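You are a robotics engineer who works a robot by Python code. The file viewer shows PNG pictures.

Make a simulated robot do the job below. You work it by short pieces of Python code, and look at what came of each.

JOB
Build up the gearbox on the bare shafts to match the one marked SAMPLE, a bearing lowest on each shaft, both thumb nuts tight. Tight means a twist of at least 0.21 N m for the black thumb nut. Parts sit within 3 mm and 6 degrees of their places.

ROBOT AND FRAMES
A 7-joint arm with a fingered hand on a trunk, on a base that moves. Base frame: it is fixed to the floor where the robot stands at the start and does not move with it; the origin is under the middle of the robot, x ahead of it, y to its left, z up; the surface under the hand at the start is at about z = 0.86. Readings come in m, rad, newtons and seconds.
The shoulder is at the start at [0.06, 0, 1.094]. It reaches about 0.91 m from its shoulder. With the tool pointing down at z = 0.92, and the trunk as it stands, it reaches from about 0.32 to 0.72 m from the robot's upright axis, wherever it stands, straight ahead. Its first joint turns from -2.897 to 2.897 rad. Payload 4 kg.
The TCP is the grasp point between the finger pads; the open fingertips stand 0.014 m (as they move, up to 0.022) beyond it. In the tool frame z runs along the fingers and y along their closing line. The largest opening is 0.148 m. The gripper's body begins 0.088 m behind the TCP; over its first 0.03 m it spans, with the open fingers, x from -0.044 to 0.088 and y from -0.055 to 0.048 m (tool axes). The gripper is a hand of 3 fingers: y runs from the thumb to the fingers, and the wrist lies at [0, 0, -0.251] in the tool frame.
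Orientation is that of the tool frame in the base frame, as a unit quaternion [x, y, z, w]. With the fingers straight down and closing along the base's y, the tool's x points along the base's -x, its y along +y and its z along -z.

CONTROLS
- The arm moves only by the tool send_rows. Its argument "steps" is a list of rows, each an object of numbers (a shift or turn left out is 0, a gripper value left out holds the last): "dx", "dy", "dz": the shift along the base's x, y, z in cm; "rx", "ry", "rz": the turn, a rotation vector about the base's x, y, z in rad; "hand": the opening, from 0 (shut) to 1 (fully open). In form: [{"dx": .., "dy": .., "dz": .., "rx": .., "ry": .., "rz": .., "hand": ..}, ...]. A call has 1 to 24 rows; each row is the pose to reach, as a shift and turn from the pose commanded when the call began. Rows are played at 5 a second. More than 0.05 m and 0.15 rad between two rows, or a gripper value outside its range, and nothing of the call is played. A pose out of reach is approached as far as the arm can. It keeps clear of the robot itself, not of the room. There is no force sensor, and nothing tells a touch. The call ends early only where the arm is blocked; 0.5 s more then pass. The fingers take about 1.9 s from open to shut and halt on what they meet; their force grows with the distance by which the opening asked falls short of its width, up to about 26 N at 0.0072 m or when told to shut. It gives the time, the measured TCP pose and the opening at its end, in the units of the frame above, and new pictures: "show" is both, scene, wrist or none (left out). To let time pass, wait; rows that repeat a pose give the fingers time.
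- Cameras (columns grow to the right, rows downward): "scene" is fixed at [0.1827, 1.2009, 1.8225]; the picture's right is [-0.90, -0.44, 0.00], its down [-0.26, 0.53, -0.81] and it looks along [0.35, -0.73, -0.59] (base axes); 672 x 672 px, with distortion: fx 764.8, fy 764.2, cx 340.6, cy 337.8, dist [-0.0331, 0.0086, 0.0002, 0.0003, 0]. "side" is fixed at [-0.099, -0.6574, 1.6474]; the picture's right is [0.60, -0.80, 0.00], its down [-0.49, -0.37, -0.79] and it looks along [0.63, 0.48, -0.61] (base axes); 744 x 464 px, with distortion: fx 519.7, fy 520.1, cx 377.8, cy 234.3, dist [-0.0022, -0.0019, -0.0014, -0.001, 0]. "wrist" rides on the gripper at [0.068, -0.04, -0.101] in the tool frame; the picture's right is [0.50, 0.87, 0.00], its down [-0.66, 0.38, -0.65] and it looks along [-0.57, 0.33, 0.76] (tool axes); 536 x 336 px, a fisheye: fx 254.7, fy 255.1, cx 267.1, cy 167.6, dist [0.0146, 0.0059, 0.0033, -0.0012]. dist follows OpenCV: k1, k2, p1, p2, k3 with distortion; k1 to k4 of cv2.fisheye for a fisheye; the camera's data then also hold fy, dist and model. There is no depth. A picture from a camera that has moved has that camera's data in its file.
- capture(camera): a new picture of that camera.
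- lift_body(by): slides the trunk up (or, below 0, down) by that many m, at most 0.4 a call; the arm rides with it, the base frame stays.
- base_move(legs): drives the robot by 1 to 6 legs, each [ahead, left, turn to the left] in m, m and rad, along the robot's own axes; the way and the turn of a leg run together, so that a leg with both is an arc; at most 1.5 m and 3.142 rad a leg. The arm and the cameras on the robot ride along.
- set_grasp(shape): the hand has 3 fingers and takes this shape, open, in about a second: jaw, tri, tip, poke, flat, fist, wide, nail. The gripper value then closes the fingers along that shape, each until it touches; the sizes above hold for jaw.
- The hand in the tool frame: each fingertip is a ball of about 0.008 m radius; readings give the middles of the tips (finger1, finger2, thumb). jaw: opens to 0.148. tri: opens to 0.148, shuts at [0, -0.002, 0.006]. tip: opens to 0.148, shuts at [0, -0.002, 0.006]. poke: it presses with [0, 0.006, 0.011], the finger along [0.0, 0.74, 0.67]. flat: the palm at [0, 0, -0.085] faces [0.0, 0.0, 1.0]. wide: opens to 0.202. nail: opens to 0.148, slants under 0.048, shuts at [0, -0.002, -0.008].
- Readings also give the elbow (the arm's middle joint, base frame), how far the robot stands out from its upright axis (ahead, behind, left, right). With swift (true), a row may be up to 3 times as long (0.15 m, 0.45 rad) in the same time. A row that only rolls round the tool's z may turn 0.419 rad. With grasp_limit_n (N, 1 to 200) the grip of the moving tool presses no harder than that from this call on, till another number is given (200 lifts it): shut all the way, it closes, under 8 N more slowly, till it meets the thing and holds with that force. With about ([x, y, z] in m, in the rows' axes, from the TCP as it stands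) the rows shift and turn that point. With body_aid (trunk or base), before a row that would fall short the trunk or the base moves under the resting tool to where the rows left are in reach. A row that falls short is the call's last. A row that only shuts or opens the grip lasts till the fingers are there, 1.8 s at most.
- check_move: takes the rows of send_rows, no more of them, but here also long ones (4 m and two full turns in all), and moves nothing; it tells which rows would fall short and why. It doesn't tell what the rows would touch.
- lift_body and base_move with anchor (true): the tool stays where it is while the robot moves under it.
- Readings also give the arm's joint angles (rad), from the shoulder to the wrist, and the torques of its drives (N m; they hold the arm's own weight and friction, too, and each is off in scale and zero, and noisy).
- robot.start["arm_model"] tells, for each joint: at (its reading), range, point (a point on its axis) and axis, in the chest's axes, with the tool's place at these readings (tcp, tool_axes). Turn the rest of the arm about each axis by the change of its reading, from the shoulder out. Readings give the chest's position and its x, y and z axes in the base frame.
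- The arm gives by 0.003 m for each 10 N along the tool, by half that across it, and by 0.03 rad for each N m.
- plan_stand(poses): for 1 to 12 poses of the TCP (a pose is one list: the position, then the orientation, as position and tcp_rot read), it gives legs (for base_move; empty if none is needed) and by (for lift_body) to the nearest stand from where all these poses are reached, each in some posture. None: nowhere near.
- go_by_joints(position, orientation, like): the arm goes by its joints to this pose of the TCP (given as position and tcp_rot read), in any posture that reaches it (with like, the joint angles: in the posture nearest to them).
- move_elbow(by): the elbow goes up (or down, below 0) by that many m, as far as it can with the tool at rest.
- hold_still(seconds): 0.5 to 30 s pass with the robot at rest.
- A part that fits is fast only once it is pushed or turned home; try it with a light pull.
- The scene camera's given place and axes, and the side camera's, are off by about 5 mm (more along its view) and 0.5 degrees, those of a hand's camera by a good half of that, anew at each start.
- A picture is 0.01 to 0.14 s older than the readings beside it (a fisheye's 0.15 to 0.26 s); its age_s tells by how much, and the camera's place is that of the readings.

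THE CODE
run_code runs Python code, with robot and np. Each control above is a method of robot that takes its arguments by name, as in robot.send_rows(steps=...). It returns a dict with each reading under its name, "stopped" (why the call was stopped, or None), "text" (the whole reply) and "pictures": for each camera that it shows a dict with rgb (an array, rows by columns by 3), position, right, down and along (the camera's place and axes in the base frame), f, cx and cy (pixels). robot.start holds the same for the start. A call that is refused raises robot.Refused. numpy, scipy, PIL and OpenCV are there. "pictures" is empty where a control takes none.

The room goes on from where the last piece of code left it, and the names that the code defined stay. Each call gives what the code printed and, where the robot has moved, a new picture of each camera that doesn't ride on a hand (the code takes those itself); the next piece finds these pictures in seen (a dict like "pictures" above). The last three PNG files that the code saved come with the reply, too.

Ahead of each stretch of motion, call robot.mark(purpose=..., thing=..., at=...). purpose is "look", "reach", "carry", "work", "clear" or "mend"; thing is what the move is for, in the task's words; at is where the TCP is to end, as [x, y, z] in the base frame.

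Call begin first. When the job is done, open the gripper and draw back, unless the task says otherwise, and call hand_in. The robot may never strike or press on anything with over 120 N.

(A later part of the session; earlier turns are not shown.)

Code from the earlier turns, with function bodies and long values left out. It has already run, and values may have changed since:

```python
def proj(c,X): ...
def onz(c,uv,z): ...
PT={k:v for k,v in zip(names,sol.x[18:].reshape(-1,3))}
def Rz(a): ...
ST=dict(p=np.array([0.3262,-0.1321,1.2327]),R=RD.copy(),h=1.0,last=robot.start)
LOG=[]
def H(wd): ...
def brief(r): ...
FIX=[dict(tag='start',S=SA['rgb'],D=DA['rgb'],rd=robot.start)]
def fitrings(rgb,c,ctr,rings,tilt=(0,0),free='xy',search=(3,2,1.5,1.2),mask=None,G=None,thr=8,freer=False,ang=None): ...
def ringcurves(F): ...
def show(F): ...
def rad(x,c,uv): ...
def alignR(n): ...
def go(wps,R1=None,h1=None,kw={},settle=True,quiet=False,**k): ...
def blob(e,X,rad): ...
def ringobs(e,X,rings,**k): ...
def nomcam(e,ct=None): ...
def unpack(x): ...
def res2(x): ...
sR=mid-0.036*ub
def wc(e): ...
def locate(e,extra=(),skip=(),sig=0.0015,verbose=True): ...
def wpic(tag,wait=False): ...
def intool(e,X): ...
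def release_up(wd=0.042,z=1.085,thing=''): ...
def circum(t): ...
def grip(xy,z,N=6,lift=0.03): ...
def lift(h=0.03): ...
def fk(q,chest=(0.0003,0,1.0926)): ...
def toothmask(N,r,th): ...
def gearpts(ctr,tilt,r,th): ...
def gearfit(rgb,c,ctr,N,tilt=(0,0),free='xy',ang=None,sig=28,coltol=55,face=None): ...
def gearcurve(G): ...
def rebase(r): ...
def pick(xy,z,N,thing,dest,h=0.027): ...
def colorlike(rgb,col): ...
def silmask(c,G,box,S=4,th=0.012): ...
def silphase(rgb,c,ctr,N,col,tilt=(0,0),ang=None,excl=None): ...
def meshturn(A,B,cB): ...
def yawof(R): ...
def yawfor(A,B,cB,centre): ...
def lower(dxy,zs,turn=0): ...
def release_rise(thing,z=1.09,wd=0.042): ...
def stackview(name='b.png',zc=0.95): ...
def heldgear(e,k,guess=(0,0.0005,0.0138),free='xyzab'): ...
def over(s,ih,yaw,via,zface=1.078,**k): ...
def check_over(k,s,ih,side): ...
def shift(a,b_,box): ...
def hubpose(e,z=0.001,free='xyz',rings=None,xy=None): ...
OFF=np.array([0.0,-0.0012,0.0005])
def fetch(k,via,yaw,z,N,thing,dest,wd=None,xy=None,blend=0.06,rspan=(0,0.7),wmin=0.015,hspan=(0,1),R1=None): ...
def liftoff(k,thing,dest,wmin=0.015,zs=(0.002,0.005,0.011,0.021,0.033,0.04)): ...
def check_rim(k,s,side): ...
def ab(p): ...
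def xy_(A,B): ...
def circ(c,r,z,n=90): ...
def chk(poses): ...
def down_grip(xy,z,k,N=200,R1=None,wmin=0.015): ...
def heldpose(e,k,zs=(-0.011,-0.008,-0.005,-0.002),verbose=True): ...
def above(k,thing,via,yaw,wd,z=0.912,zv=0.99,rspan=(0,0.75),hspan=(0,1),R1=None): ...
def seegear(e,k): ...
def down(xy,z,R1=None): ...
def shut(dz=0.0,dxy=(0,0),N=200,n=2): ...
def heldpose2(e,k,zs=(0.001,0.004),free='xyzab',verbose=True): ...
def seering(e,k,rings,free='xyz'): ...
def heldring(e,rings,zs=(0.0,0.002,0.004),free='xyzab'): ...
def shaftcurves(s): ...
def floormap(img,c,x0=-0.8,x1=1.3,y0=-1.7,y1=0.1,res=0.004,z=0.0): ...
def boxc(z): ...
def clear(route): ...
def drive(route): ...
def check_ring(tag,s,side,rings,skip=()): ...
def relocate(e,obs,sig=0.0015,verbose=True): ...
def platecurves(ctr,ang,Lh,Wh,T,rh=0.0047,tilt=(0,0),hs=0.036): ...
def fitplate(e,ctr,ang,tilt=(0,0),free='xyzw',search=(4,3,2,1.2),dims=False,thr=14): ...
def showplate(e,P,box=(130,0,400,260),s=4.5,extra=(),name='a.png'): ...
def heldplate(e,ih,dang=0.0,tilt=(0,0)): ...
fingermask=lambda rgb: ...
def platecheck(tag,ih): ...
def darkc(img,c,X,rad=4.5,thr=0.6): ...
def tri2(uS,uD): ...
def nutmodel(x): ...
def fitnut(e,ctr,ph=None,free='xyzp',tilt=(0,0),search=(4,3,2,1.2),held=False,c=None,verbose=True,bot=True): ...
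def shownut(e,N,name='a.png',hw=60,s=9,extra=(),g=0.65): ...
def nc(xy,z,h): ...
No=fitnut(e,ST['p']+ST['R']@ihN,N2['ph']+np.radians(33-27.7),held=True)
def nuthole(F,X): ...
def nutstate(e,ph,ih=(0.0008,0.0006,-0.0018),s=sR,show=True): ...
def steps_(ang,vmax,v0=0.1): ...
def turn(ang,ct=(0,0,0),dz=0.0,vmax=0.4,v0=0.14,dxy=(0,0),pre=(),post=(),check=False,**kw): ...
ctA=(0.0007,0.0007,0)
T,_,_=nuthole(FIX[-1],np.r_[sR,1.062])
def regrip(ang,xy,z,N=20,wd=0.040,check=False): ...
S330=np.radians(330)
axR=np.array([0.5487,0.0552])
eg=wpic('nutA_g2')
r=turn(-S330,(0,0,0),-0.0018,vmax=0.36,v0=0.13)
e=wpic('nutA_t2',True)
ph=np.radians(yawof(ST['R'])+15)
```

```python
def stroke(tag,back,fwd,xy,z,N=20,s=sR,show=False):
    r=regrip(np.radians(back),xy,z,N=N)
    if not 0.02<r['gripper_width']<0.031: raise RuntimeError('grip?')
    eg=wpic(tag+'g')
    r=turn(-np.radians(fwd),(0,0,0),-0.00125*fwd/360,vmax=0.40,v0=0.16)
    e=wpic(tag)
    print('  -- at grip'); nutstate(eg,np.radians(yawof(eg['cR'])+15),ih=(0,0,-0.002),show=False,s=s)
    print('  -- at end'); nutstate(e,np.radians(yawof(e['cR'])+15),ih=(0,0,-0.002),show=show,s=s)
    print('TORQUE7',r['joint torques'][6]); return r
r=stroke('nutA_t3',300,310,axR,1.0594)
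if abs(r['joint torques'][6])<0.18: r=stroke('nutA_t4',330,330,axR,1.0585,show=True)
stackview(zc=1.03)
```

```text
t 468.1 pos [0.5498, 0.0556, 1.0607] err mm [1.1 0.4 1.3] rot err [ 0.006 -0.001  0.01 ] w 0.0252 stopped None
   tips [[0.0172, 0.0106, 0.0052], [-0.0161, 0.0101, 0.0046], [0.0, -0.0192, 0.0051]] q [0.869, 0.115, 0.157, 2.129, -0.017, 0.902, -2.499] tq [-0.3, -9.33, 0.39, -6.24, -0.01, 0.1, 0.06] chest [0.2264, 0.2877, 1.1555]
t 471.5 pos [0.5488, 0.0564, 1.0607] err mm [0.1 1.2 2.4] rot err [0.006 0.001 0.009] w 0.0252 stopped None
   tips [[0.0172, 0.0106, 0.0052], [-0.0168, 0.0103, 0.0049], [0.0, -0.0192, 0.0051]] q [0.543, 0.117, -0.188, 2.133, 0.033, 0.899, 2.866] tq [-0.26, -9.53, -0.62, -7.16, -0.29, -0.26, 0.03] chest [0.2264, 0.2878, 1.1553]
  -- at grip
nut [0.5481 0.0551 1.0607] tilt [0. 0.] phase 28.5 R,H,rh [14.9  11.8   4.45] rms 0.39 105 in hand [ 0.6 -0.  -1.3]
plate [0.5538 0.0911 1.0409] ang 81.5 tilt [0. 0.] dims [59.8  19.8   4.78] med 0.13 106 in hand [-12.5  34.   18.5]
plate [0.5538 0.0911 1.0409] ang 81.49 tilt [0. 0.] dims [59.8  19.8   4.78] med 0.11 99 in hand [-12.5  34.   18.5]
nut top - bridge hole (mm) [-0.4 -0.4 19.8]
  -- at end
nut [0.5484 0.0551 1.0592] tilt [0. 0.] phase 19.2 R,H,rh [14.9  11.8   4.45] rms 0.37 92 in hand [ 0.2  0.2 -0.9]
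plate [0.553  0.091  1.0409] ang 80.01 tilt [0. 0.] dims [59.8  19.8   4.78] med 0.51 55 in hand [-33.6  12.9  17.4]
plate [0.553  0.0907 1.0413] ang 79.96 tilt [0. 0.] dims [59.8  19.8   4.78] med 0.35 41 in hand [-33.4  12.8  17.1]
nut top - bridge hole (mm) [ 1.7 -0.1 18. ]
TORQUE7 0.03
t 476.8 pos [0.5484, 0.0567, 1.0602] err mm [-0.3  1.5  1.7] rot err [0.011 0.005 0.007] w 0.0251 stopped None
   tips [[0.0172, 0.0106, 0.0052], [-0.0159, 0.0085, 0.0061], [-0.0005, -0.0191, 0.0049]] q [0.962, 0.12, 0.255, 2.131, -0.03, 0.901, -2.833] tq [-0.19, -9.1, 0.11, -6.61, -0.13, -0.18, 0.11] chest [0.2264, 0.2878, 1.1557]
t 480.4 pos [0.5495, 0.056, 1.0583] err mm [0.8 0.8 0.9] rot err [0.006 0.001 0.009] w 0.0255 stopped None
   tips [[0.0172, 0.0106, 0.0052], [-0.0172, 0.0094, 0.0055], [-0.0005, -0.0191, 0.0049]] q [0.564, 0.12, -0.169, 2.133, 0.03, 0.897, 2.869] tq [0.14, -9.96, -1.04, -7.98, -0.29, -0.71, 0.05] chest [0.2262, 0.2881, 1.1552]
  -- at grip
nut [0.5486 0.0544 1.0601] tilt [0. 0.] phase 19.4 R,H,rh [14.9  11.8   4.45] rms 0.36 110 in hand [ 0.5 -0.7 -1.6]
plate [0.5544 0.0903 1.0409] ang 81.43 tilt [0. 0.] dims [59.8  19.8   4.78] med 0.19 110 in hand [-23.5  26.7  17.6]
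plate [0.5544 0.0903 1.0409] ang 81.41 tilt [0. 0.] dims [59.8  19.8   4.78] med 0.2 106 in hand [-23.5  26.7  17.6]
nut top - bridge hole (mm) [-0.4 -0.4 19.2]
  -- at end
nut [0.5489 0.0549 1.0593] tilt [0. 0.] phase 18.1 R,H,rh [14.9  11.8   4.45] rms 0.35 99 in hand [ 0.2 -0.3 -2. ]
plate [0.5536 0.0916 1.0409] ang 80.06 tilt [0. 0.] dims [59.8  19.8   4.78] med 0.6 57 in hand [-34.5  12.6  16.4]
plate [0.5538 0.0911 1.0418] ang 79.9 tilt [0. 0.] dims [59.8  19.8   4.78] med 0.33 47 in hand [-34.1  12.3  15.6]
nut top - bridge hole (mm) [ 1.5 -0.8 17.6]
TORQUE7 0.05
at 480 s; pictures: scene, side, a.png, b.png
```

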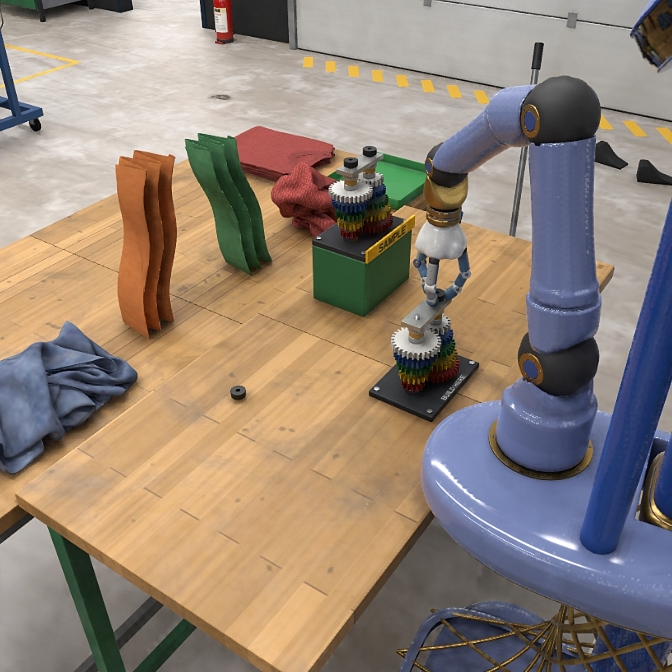

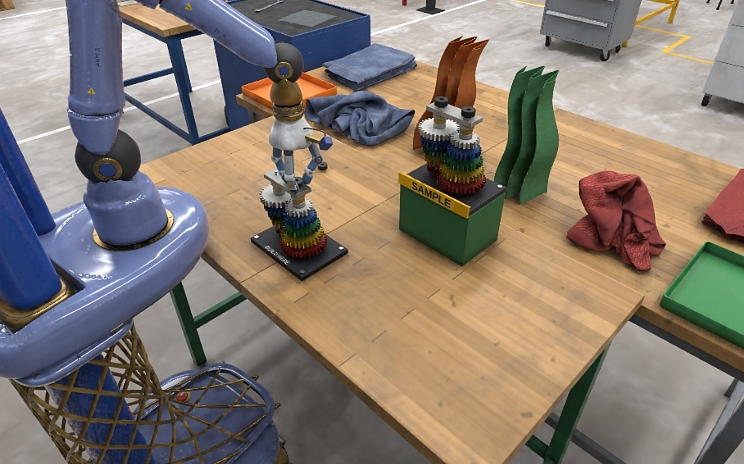

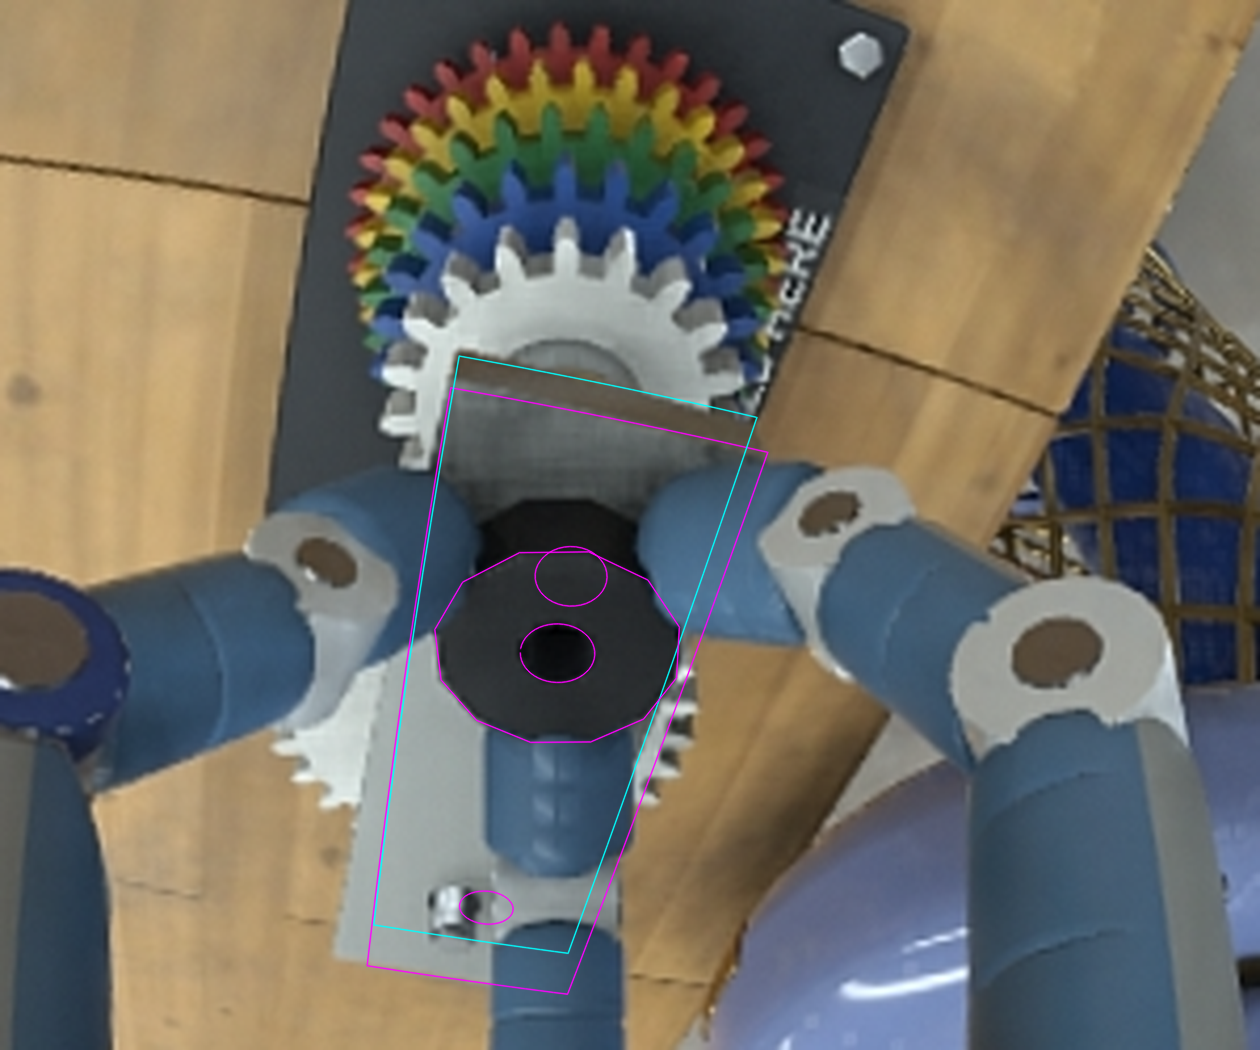

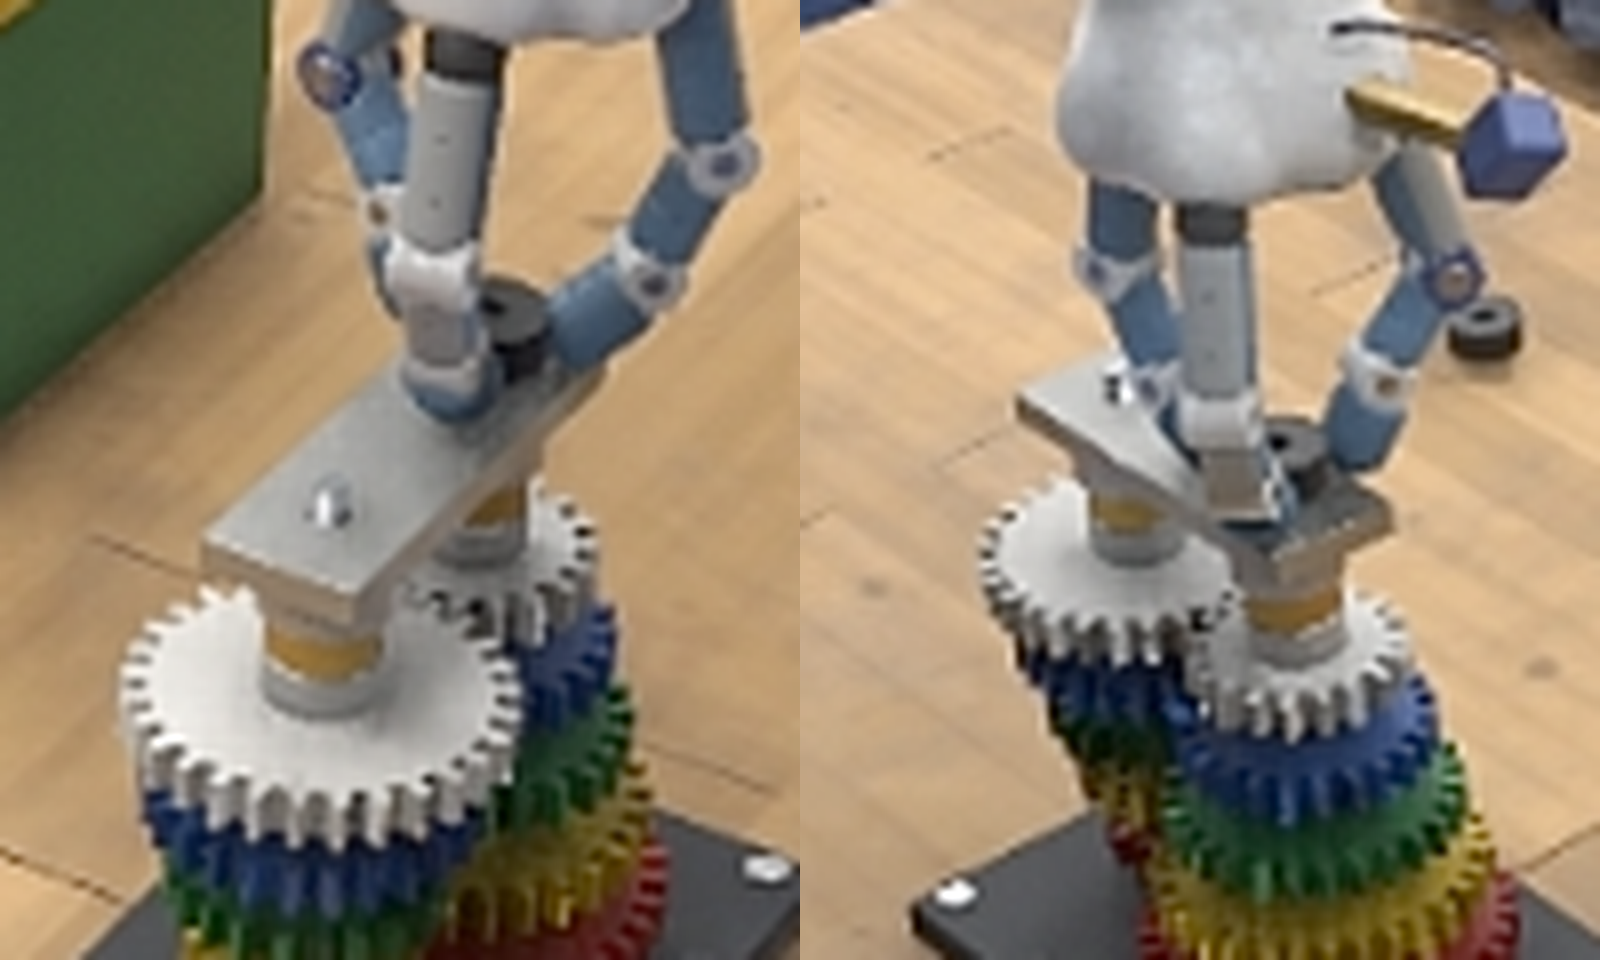

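```python
r=regrip(S330,axR,1.0574); eg=wpic('nutA_g5')
nutstate(eg,np.radians(yawof(eg['cR'])+15),ih=(0,0,-0.002),show=False)
for a in (200,130):
    r=turn(-np.radians(a),(0,0,0),-0.00125*a/360,vmax=0.40,v0=0.16); print('TORQUE7',r['joint torques'][6])
    if abs(r['joint torques'][6])>0.18: break
e=wpic('nutA_t5',True); brief(ST['last'])
nutstate(e,np.radians(yawof(e['cR'])+15),ih=(0,0,-0.002))
stackview(zc=1.03)
```

```text
t 486.0 pos [0.5473, 0.0565, 1.0579] err mm [-1.4  1.3  0.5] rot err [0.006 0.002 0.008] w 0.025 stopped None
   tips [[0.0167, 0.0101, 0.0058], [-0.0168, 0.0096, 0.0055], [0.0003, -0.0187, 0.0058]] q [0.997, 0.12, 0.291, 2.133, -0.04, 0.897, -2.826] tq [-0.61, -9.12, 0.32, -5.91, 0.08, -0.11, 0.07] chest [0.2263, 0.2877, 1.1552]
nut [0.549  0.0552 1.0586] tilt [0. 0.] phase 17.3 R,H,rh [14.9  11.8   4.45] rms 0.39 111 in hand [-0.3 -0.1 -1.2]
plate [0.5547 0.0912 1.0409] ang 81.24 tilt [0. 0.] dims [59.8  19.8   4.78] med 0.18 109 in hand [-24.2  27.2  16.5]
plate [0.5547 0.0911 1.041 ] ang 81.24 tilt [0. 0.] dims [59.8  19.8   4.78] med 0.14 104 in hand [-24.2  27.2  16.4]
nut top - bridge hole (mm) [-0.2 -0.3 17.6]
t 488.8 pos [0.549, 0.0558, 1.0572] err mm [0.3 0.6 0.5] rot err [-0.009  0.005  0.014] w 0.0248 stopped None
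   tips [[0.0163, 0.0087, 0.0062], [-0.016, 0.0111, 0.0057], [-0.0008, -0.0196, 0.0052]] q [0.684, 0.112, -0.03, 2.142, -0.005, 0.885, 0.632] tq [0.17, -9.25, -0.88, -6.81, -0.2, -0.72, 0.19] chest [0.2261, 0.2882, 1.1552]
TORQUE7 0.19
t 489.3 pos [0.5492, 0.0559, 1.0572] err mm [0.5 0.7 0.5] rot err [-0.01   0.003  0.014] w 0.0247 stopped None
   tips [[0.0163, 0.0087, 0.0062], [-0.0172, 0.0116, 0.0045], [-0.0008, -0.0196, 0.0052]] q [0.684, 0.112, -0.03, 2.142, -0.005, 0.885, 0.632] tq [0.5, -8.78, -0.78, -7.64, -0.32, -0.62, 0.23] chest [0.2262, 0.2882, 1.1552]
nut [0.5489 0.0551 1.0578] tilt [0. 0.] phase 3.8 R,H,rh [14.9  11.8   4.45] rms 0.39 89 in hand [ 0.1  0.1 -1.1]
plate [0.5546 0.0913 1.0409] ang 81.33 tilt [0. 0.] dims [59.8  19.8   4.78] med 0.37 110 in hand [ 13.3 -34.   15.8]
plate [0.5549 0.0911 1.0422] ang 81.14 tilt [0. 0.] dims [59.8  19.8   4.78] med 0.1 108 in hand [ 13.6 -33.7  14.5]
nut top - bridge hole (mm) [-0.5 -0.4 15.6]
at 489 s; pictures: scene, side, a.png, b.png
```

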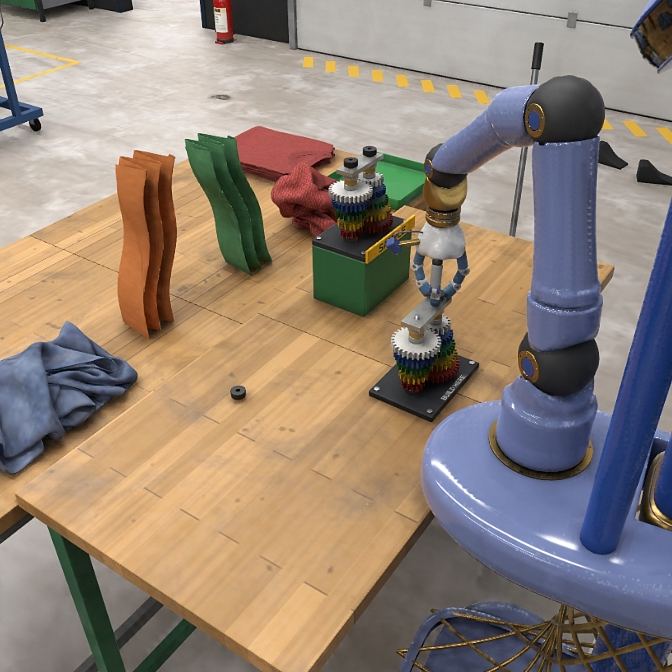

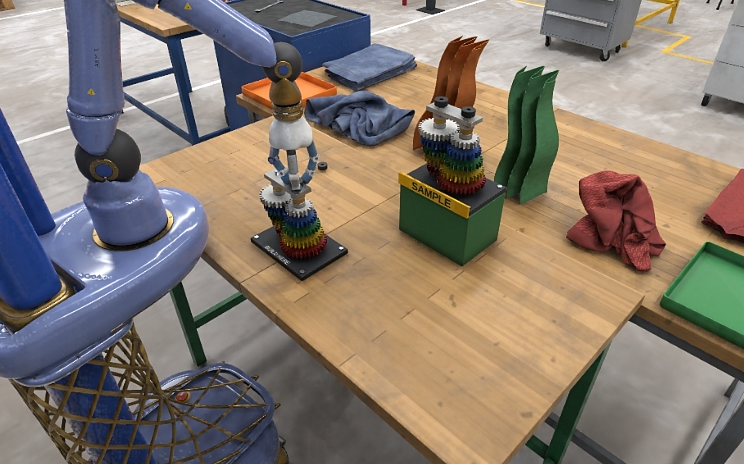

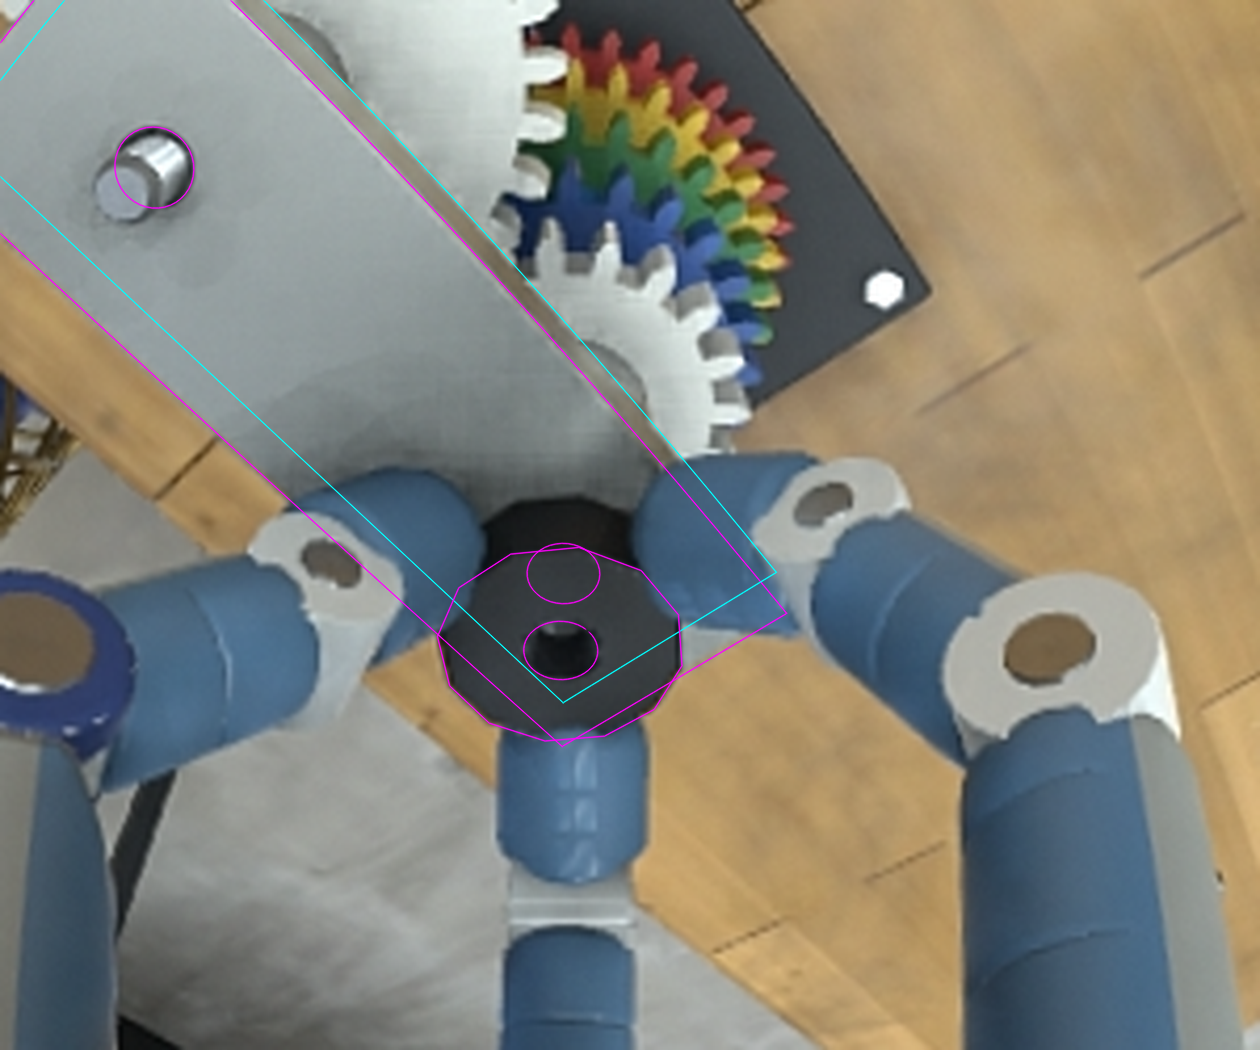

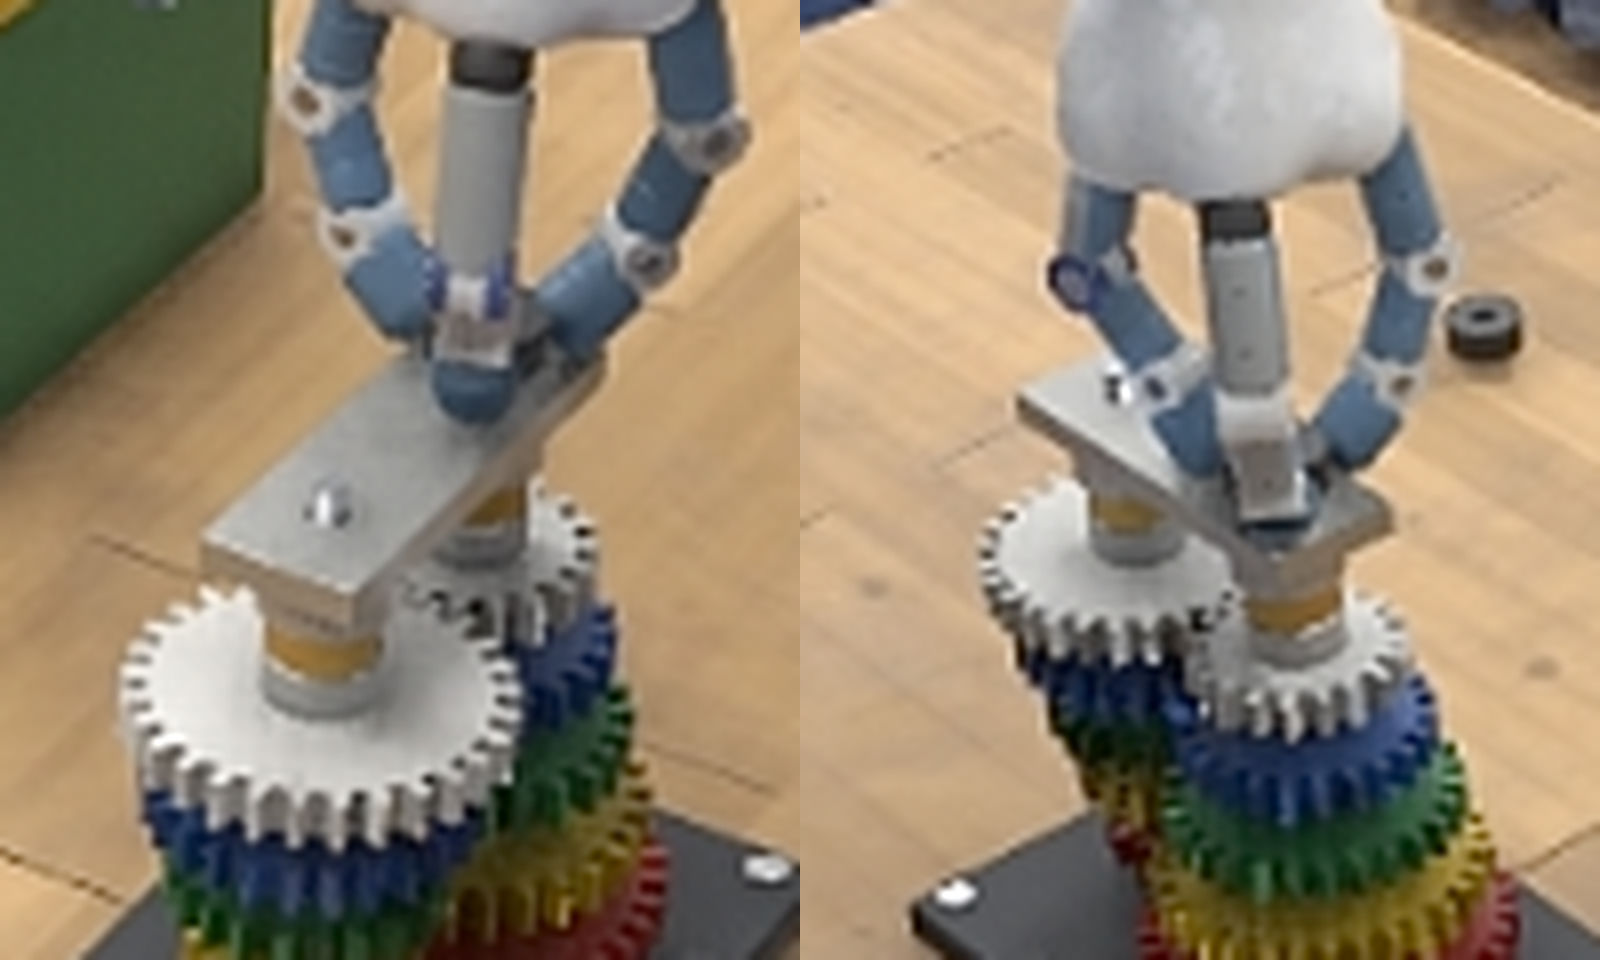

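```python
z7=[l['rd']['joint torques'][6] for l in LOG[-40:] if l['tag']!='nutA_t5' and 'joint torques' in l['rd']]; Z7=np.mean(z7); print('zero',Z7,np.std(z7))
def tighten(tag,deg,s=sR,show=True,N=200,n=1):
    r=turn(-np.radians(deg),vmax=0.1,v0=0.1,grasp_limit_n=N); tq=[r['joint torques'][6]]
    e=wpic(tag,True); tq.append(ST['last']['joint torques'][6]); brief(ST['last'])
    yw=yawof(e['cR']); Nn=fitnut(e,e['cp']+e['cR']@np.array([0,0,-0.001]),None,held=True,search=(3,2,1.5,1.2))
    print('torque above zero',np.array(tq)-Z7,'nut phase',round(np.degrees(Nn['ph']),1),'lag',round((np.degrees(Nn['ph'])-yw-15)%30,1))
    if show: shownut(e,Nn,hw=70,s=8,g=0.55)
    return np.mean(tq)-Z7,Nn
tq,Nn=tighten('nutA_tight1',9)
```

```text
zero 0.048974358974358985 0.025094168471096086
t 490.1 pos [0.5493, 0.0559, 1.0571] err mm [0.6 0.7 0.4] rot err [-0.006  0.004  0.019] w 0.0248 stopped None
   tips [[0.0163, 0.0087, 0.0062], [-0.0164, 0.0107, 0.005], [-0.0008, -0.0196, 0.0052]] q [0.672, 0.113, -0.044, 2.14, -0.002, 0.887, 0.782] tq [-0.01, -9.4, -0.71, -6.24, -0.09, -0.47, 0.28] chest [0.2262, 0.2881, 1.1552]
t 490.6 pos [0.5493, 0.0561, 1.0571] err mm [0.6 0.9 0.4] rot err [-0.004  0.004  0.019] w 0.0248 stopped None
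   tips [[0.0163, 0.0087, 0.0062], [-0.0164, 0.0107, 0.005], [-0.0008, -0.0196, 0.0052]] q [0.67, 0.113, -0.044, 2.142, -0.002, 0.887, 0.784] tq [0.22, -8.88, -0.29, -6.19, 0.02, -0.2, 0.21] chest [0.2263, 0.2879, 1.1552]
nut [0.5485 0.0548 1.0577] tilt [0. 0.] phase 24.5 R,H,rh [14.9  11.8   4.45] rms 0.32 82 in hand [-0.2  0.4 -1. ]
torque above zero [0.231 0.161] nut phase 24.5 lag 6.3
at 491 s; pictures: scene, side, a.png
```

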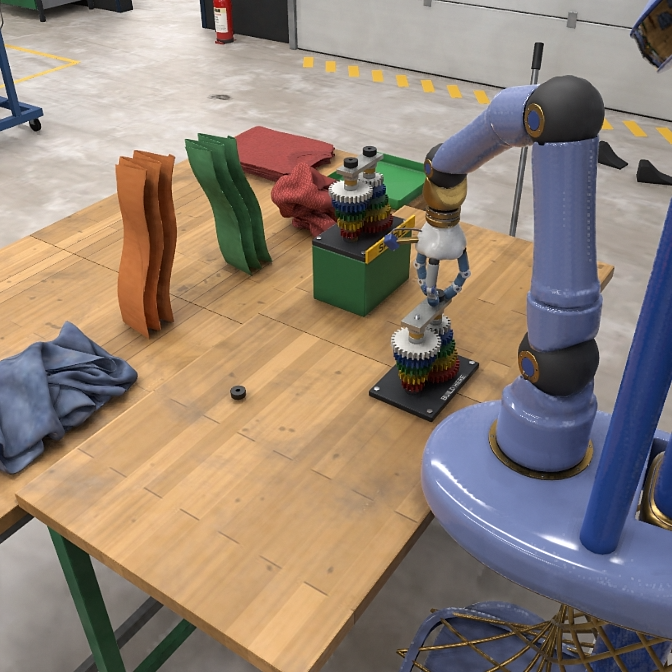

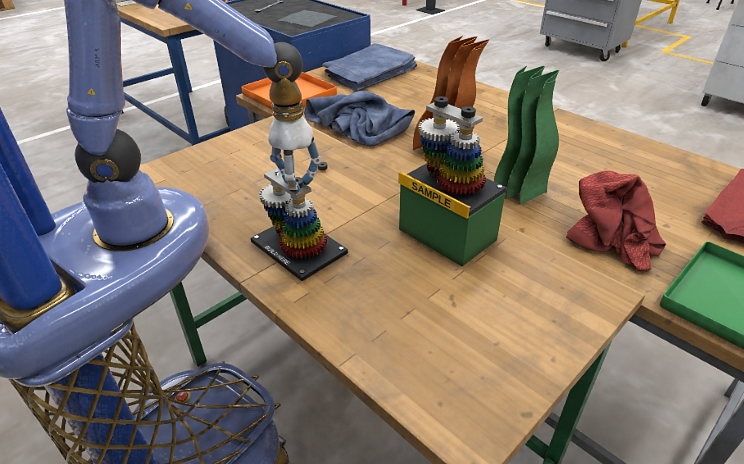

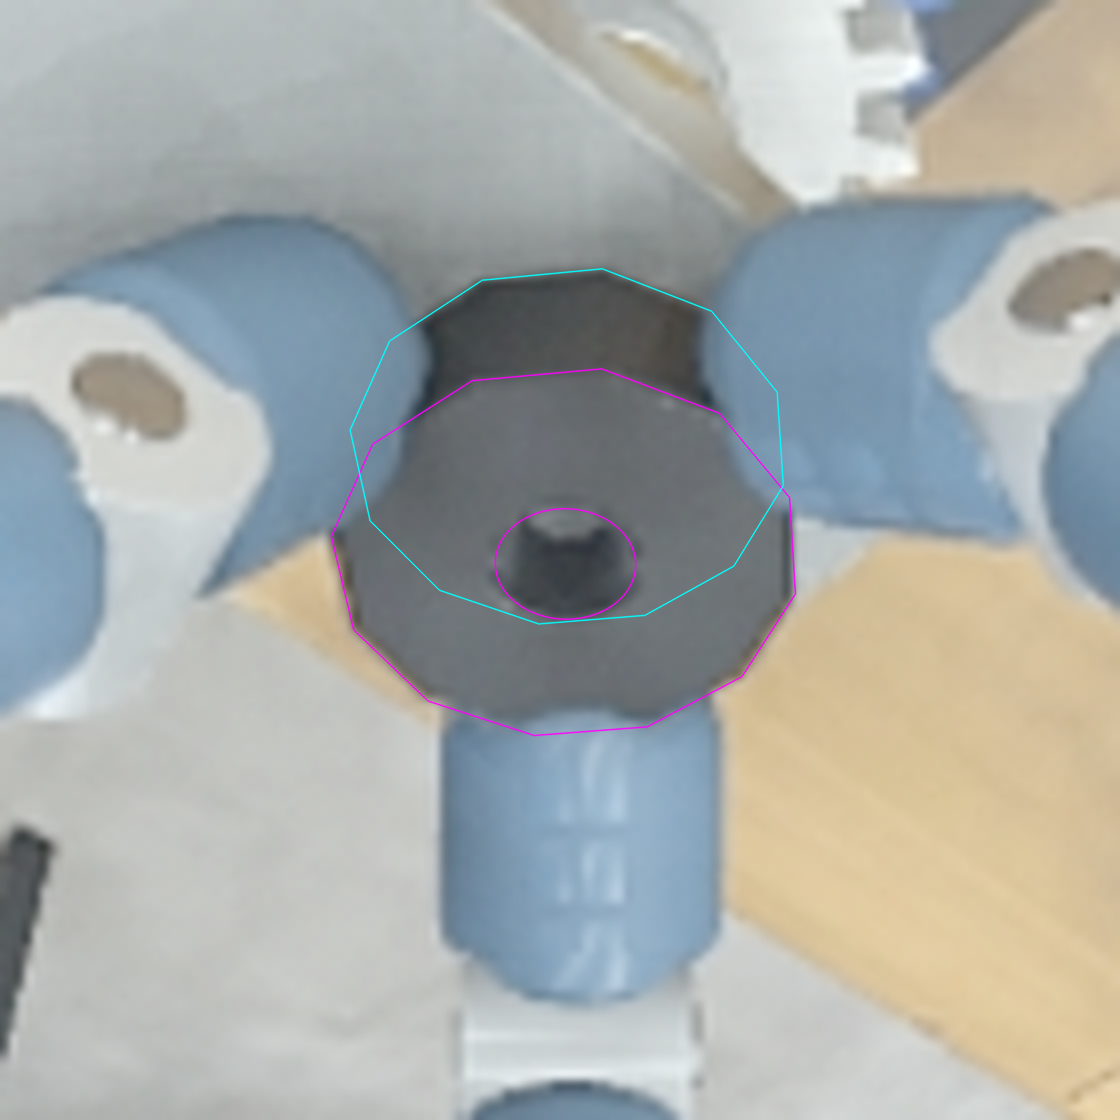

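```python
tq,Nn=tighten('nutA_tight2',25)
```

```text
t 491.9 pos [0.5492, 0.0562, 1.057] err mm [0.5 1.  0.3] rot err [-0.002  0.002  0.02 ] w 0.0251 stopped None
   tips [[0.0186, 0.0084, 0.0055], [-0.0149, 0.0126, 0.0046], [-0.0008, -0.0196, 0.0052]] q [0.637, 0.117, -0.084, 2.138, 0.01, 0.89, 1.203] tq [0.46, -9.18, -1.3, -6.87, -0.06, -0.56, 0.5] chest [0.2262, 0.2882, 1.1552]
t 492.4 pos [0.5493, 0.0562, 1.057] err mm [0.6 1.  0.3] rot err [-0.002  0.002  0.022] w 0.0251 stopped None
   tips [[0.0172, 0.0086, 0.0058], [-0.0166, 0.0122, 0.0045], [-0.0008, -0.0196, 0.0052]] q [0.637, 0.115, -0.084, 2.138, 0.009, 0.89, 1.203] tq [0.8, -9.23, -1.07, -6.89, -0.06, -0.64, 0.47] chest [0.2262, 0.2882, 1.1552]
nut [0.5487 0.0546 1.0578] tilt [0. 0.] phase 4.5 R,H,rh [14.9  11.8   4.45] rms 0.39 95 in hand [ 0.2  0.6 -1.1]
torque above zero [0.451 0.421] nut phase 4.5 lag 11.3
at 492 s; pictures: scene, side, a.png
```

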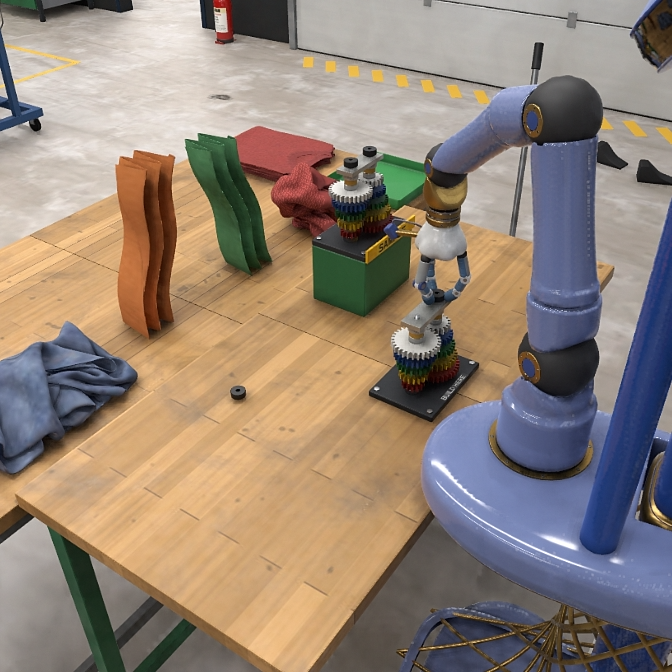

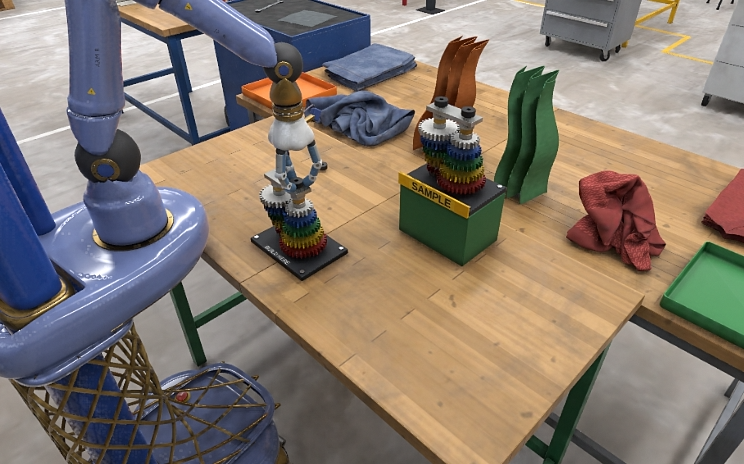

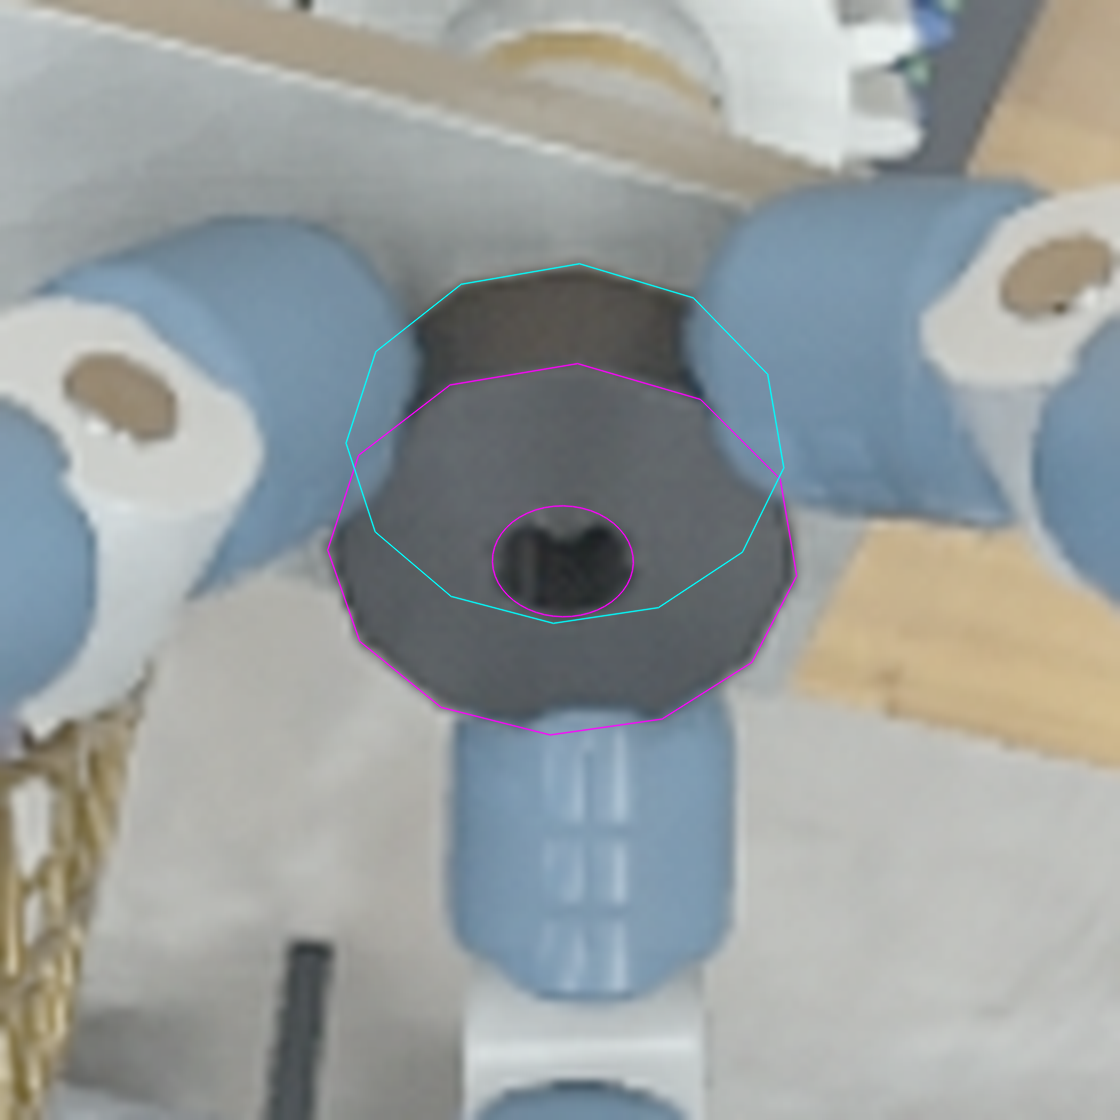

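```python
PH_R=Nn['ph']
release_rise('black thumb nut',z=1.088,wd=0.046)
eR=wpic('nutA_rel')
print(yawof(ST['R']))
e=above('nutB','black thumb nut',[[0.66,0.135,1.095]],-100,None,z=0.912,zv=0.985,rspan=(0,0.92))
eB=wpic('nutB_above',True); c=wc(eB)
G=eB['rgb'].astype(float).mean(2); u0=proj(c,np.r_[PT['nutB'][:2]-OFF[:2],0.876])[0]; from scipy.ndimage import gaussian_filter
g=gaussian_filter(G,2.5); y0,x0=int(u0[1]),int(u0[0]); sub=g[y0-14:y0+15,x0-14:x0+15]; iy,ix=np.unravel_index(sub.argmin(),sub.shape); uh=np.array([[x0-14+ix,y0-14+iy]],float); print(u0,uh)
NB=fitnut(eB,onz(c,uh,0.876)[0],free='xyzp'); NB2=fitnut(eB,onz(c,uh,0.876)[0],NB['ph'],free='xyp'); shownut(eB,NB)
stackview(zc=1.03)
```

```text
158.14363472673892
t 498.2 pos [0.8607, 0.2771, 0.9138] err mm [1.5 1.4 1.8] rot err [-0.005 -0.007  0.008] w 0.0461 stopped None
   tips [[0.0271, 0.015, 0.0068], [-0.0273, 0.0161, 0.0064], [-0.0006, -0.0307, 0.0047]] q [0.232, 0.953, 0.377, 1.292, -0.38, 0.96, 0.382] tq [0.15, -19.12, 1.99, -5.78, -0.02, -0.08, 0.07] chest [0.2263, 0.2879, 1.1554]
[263.8417 117.8093] [[264. 116.]]
nut [0.8585 0.277  0.8763] tilt [0. 0.] phase 29.9 R,H,rh [14.9  11.8   4.45] rms 0.3 172 in hand [ 1.1 -0.9 35.7]
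nut [0.8586 0.2768 0.876 ] tilt [0. 0.] phase 30.0 R,H,rh [14.9  11.8   4.45] rms 0.3 172 in hand [ 1.  -0.9 36. ]
at 499 s; pictures: scene, side, a.png, b.png
```

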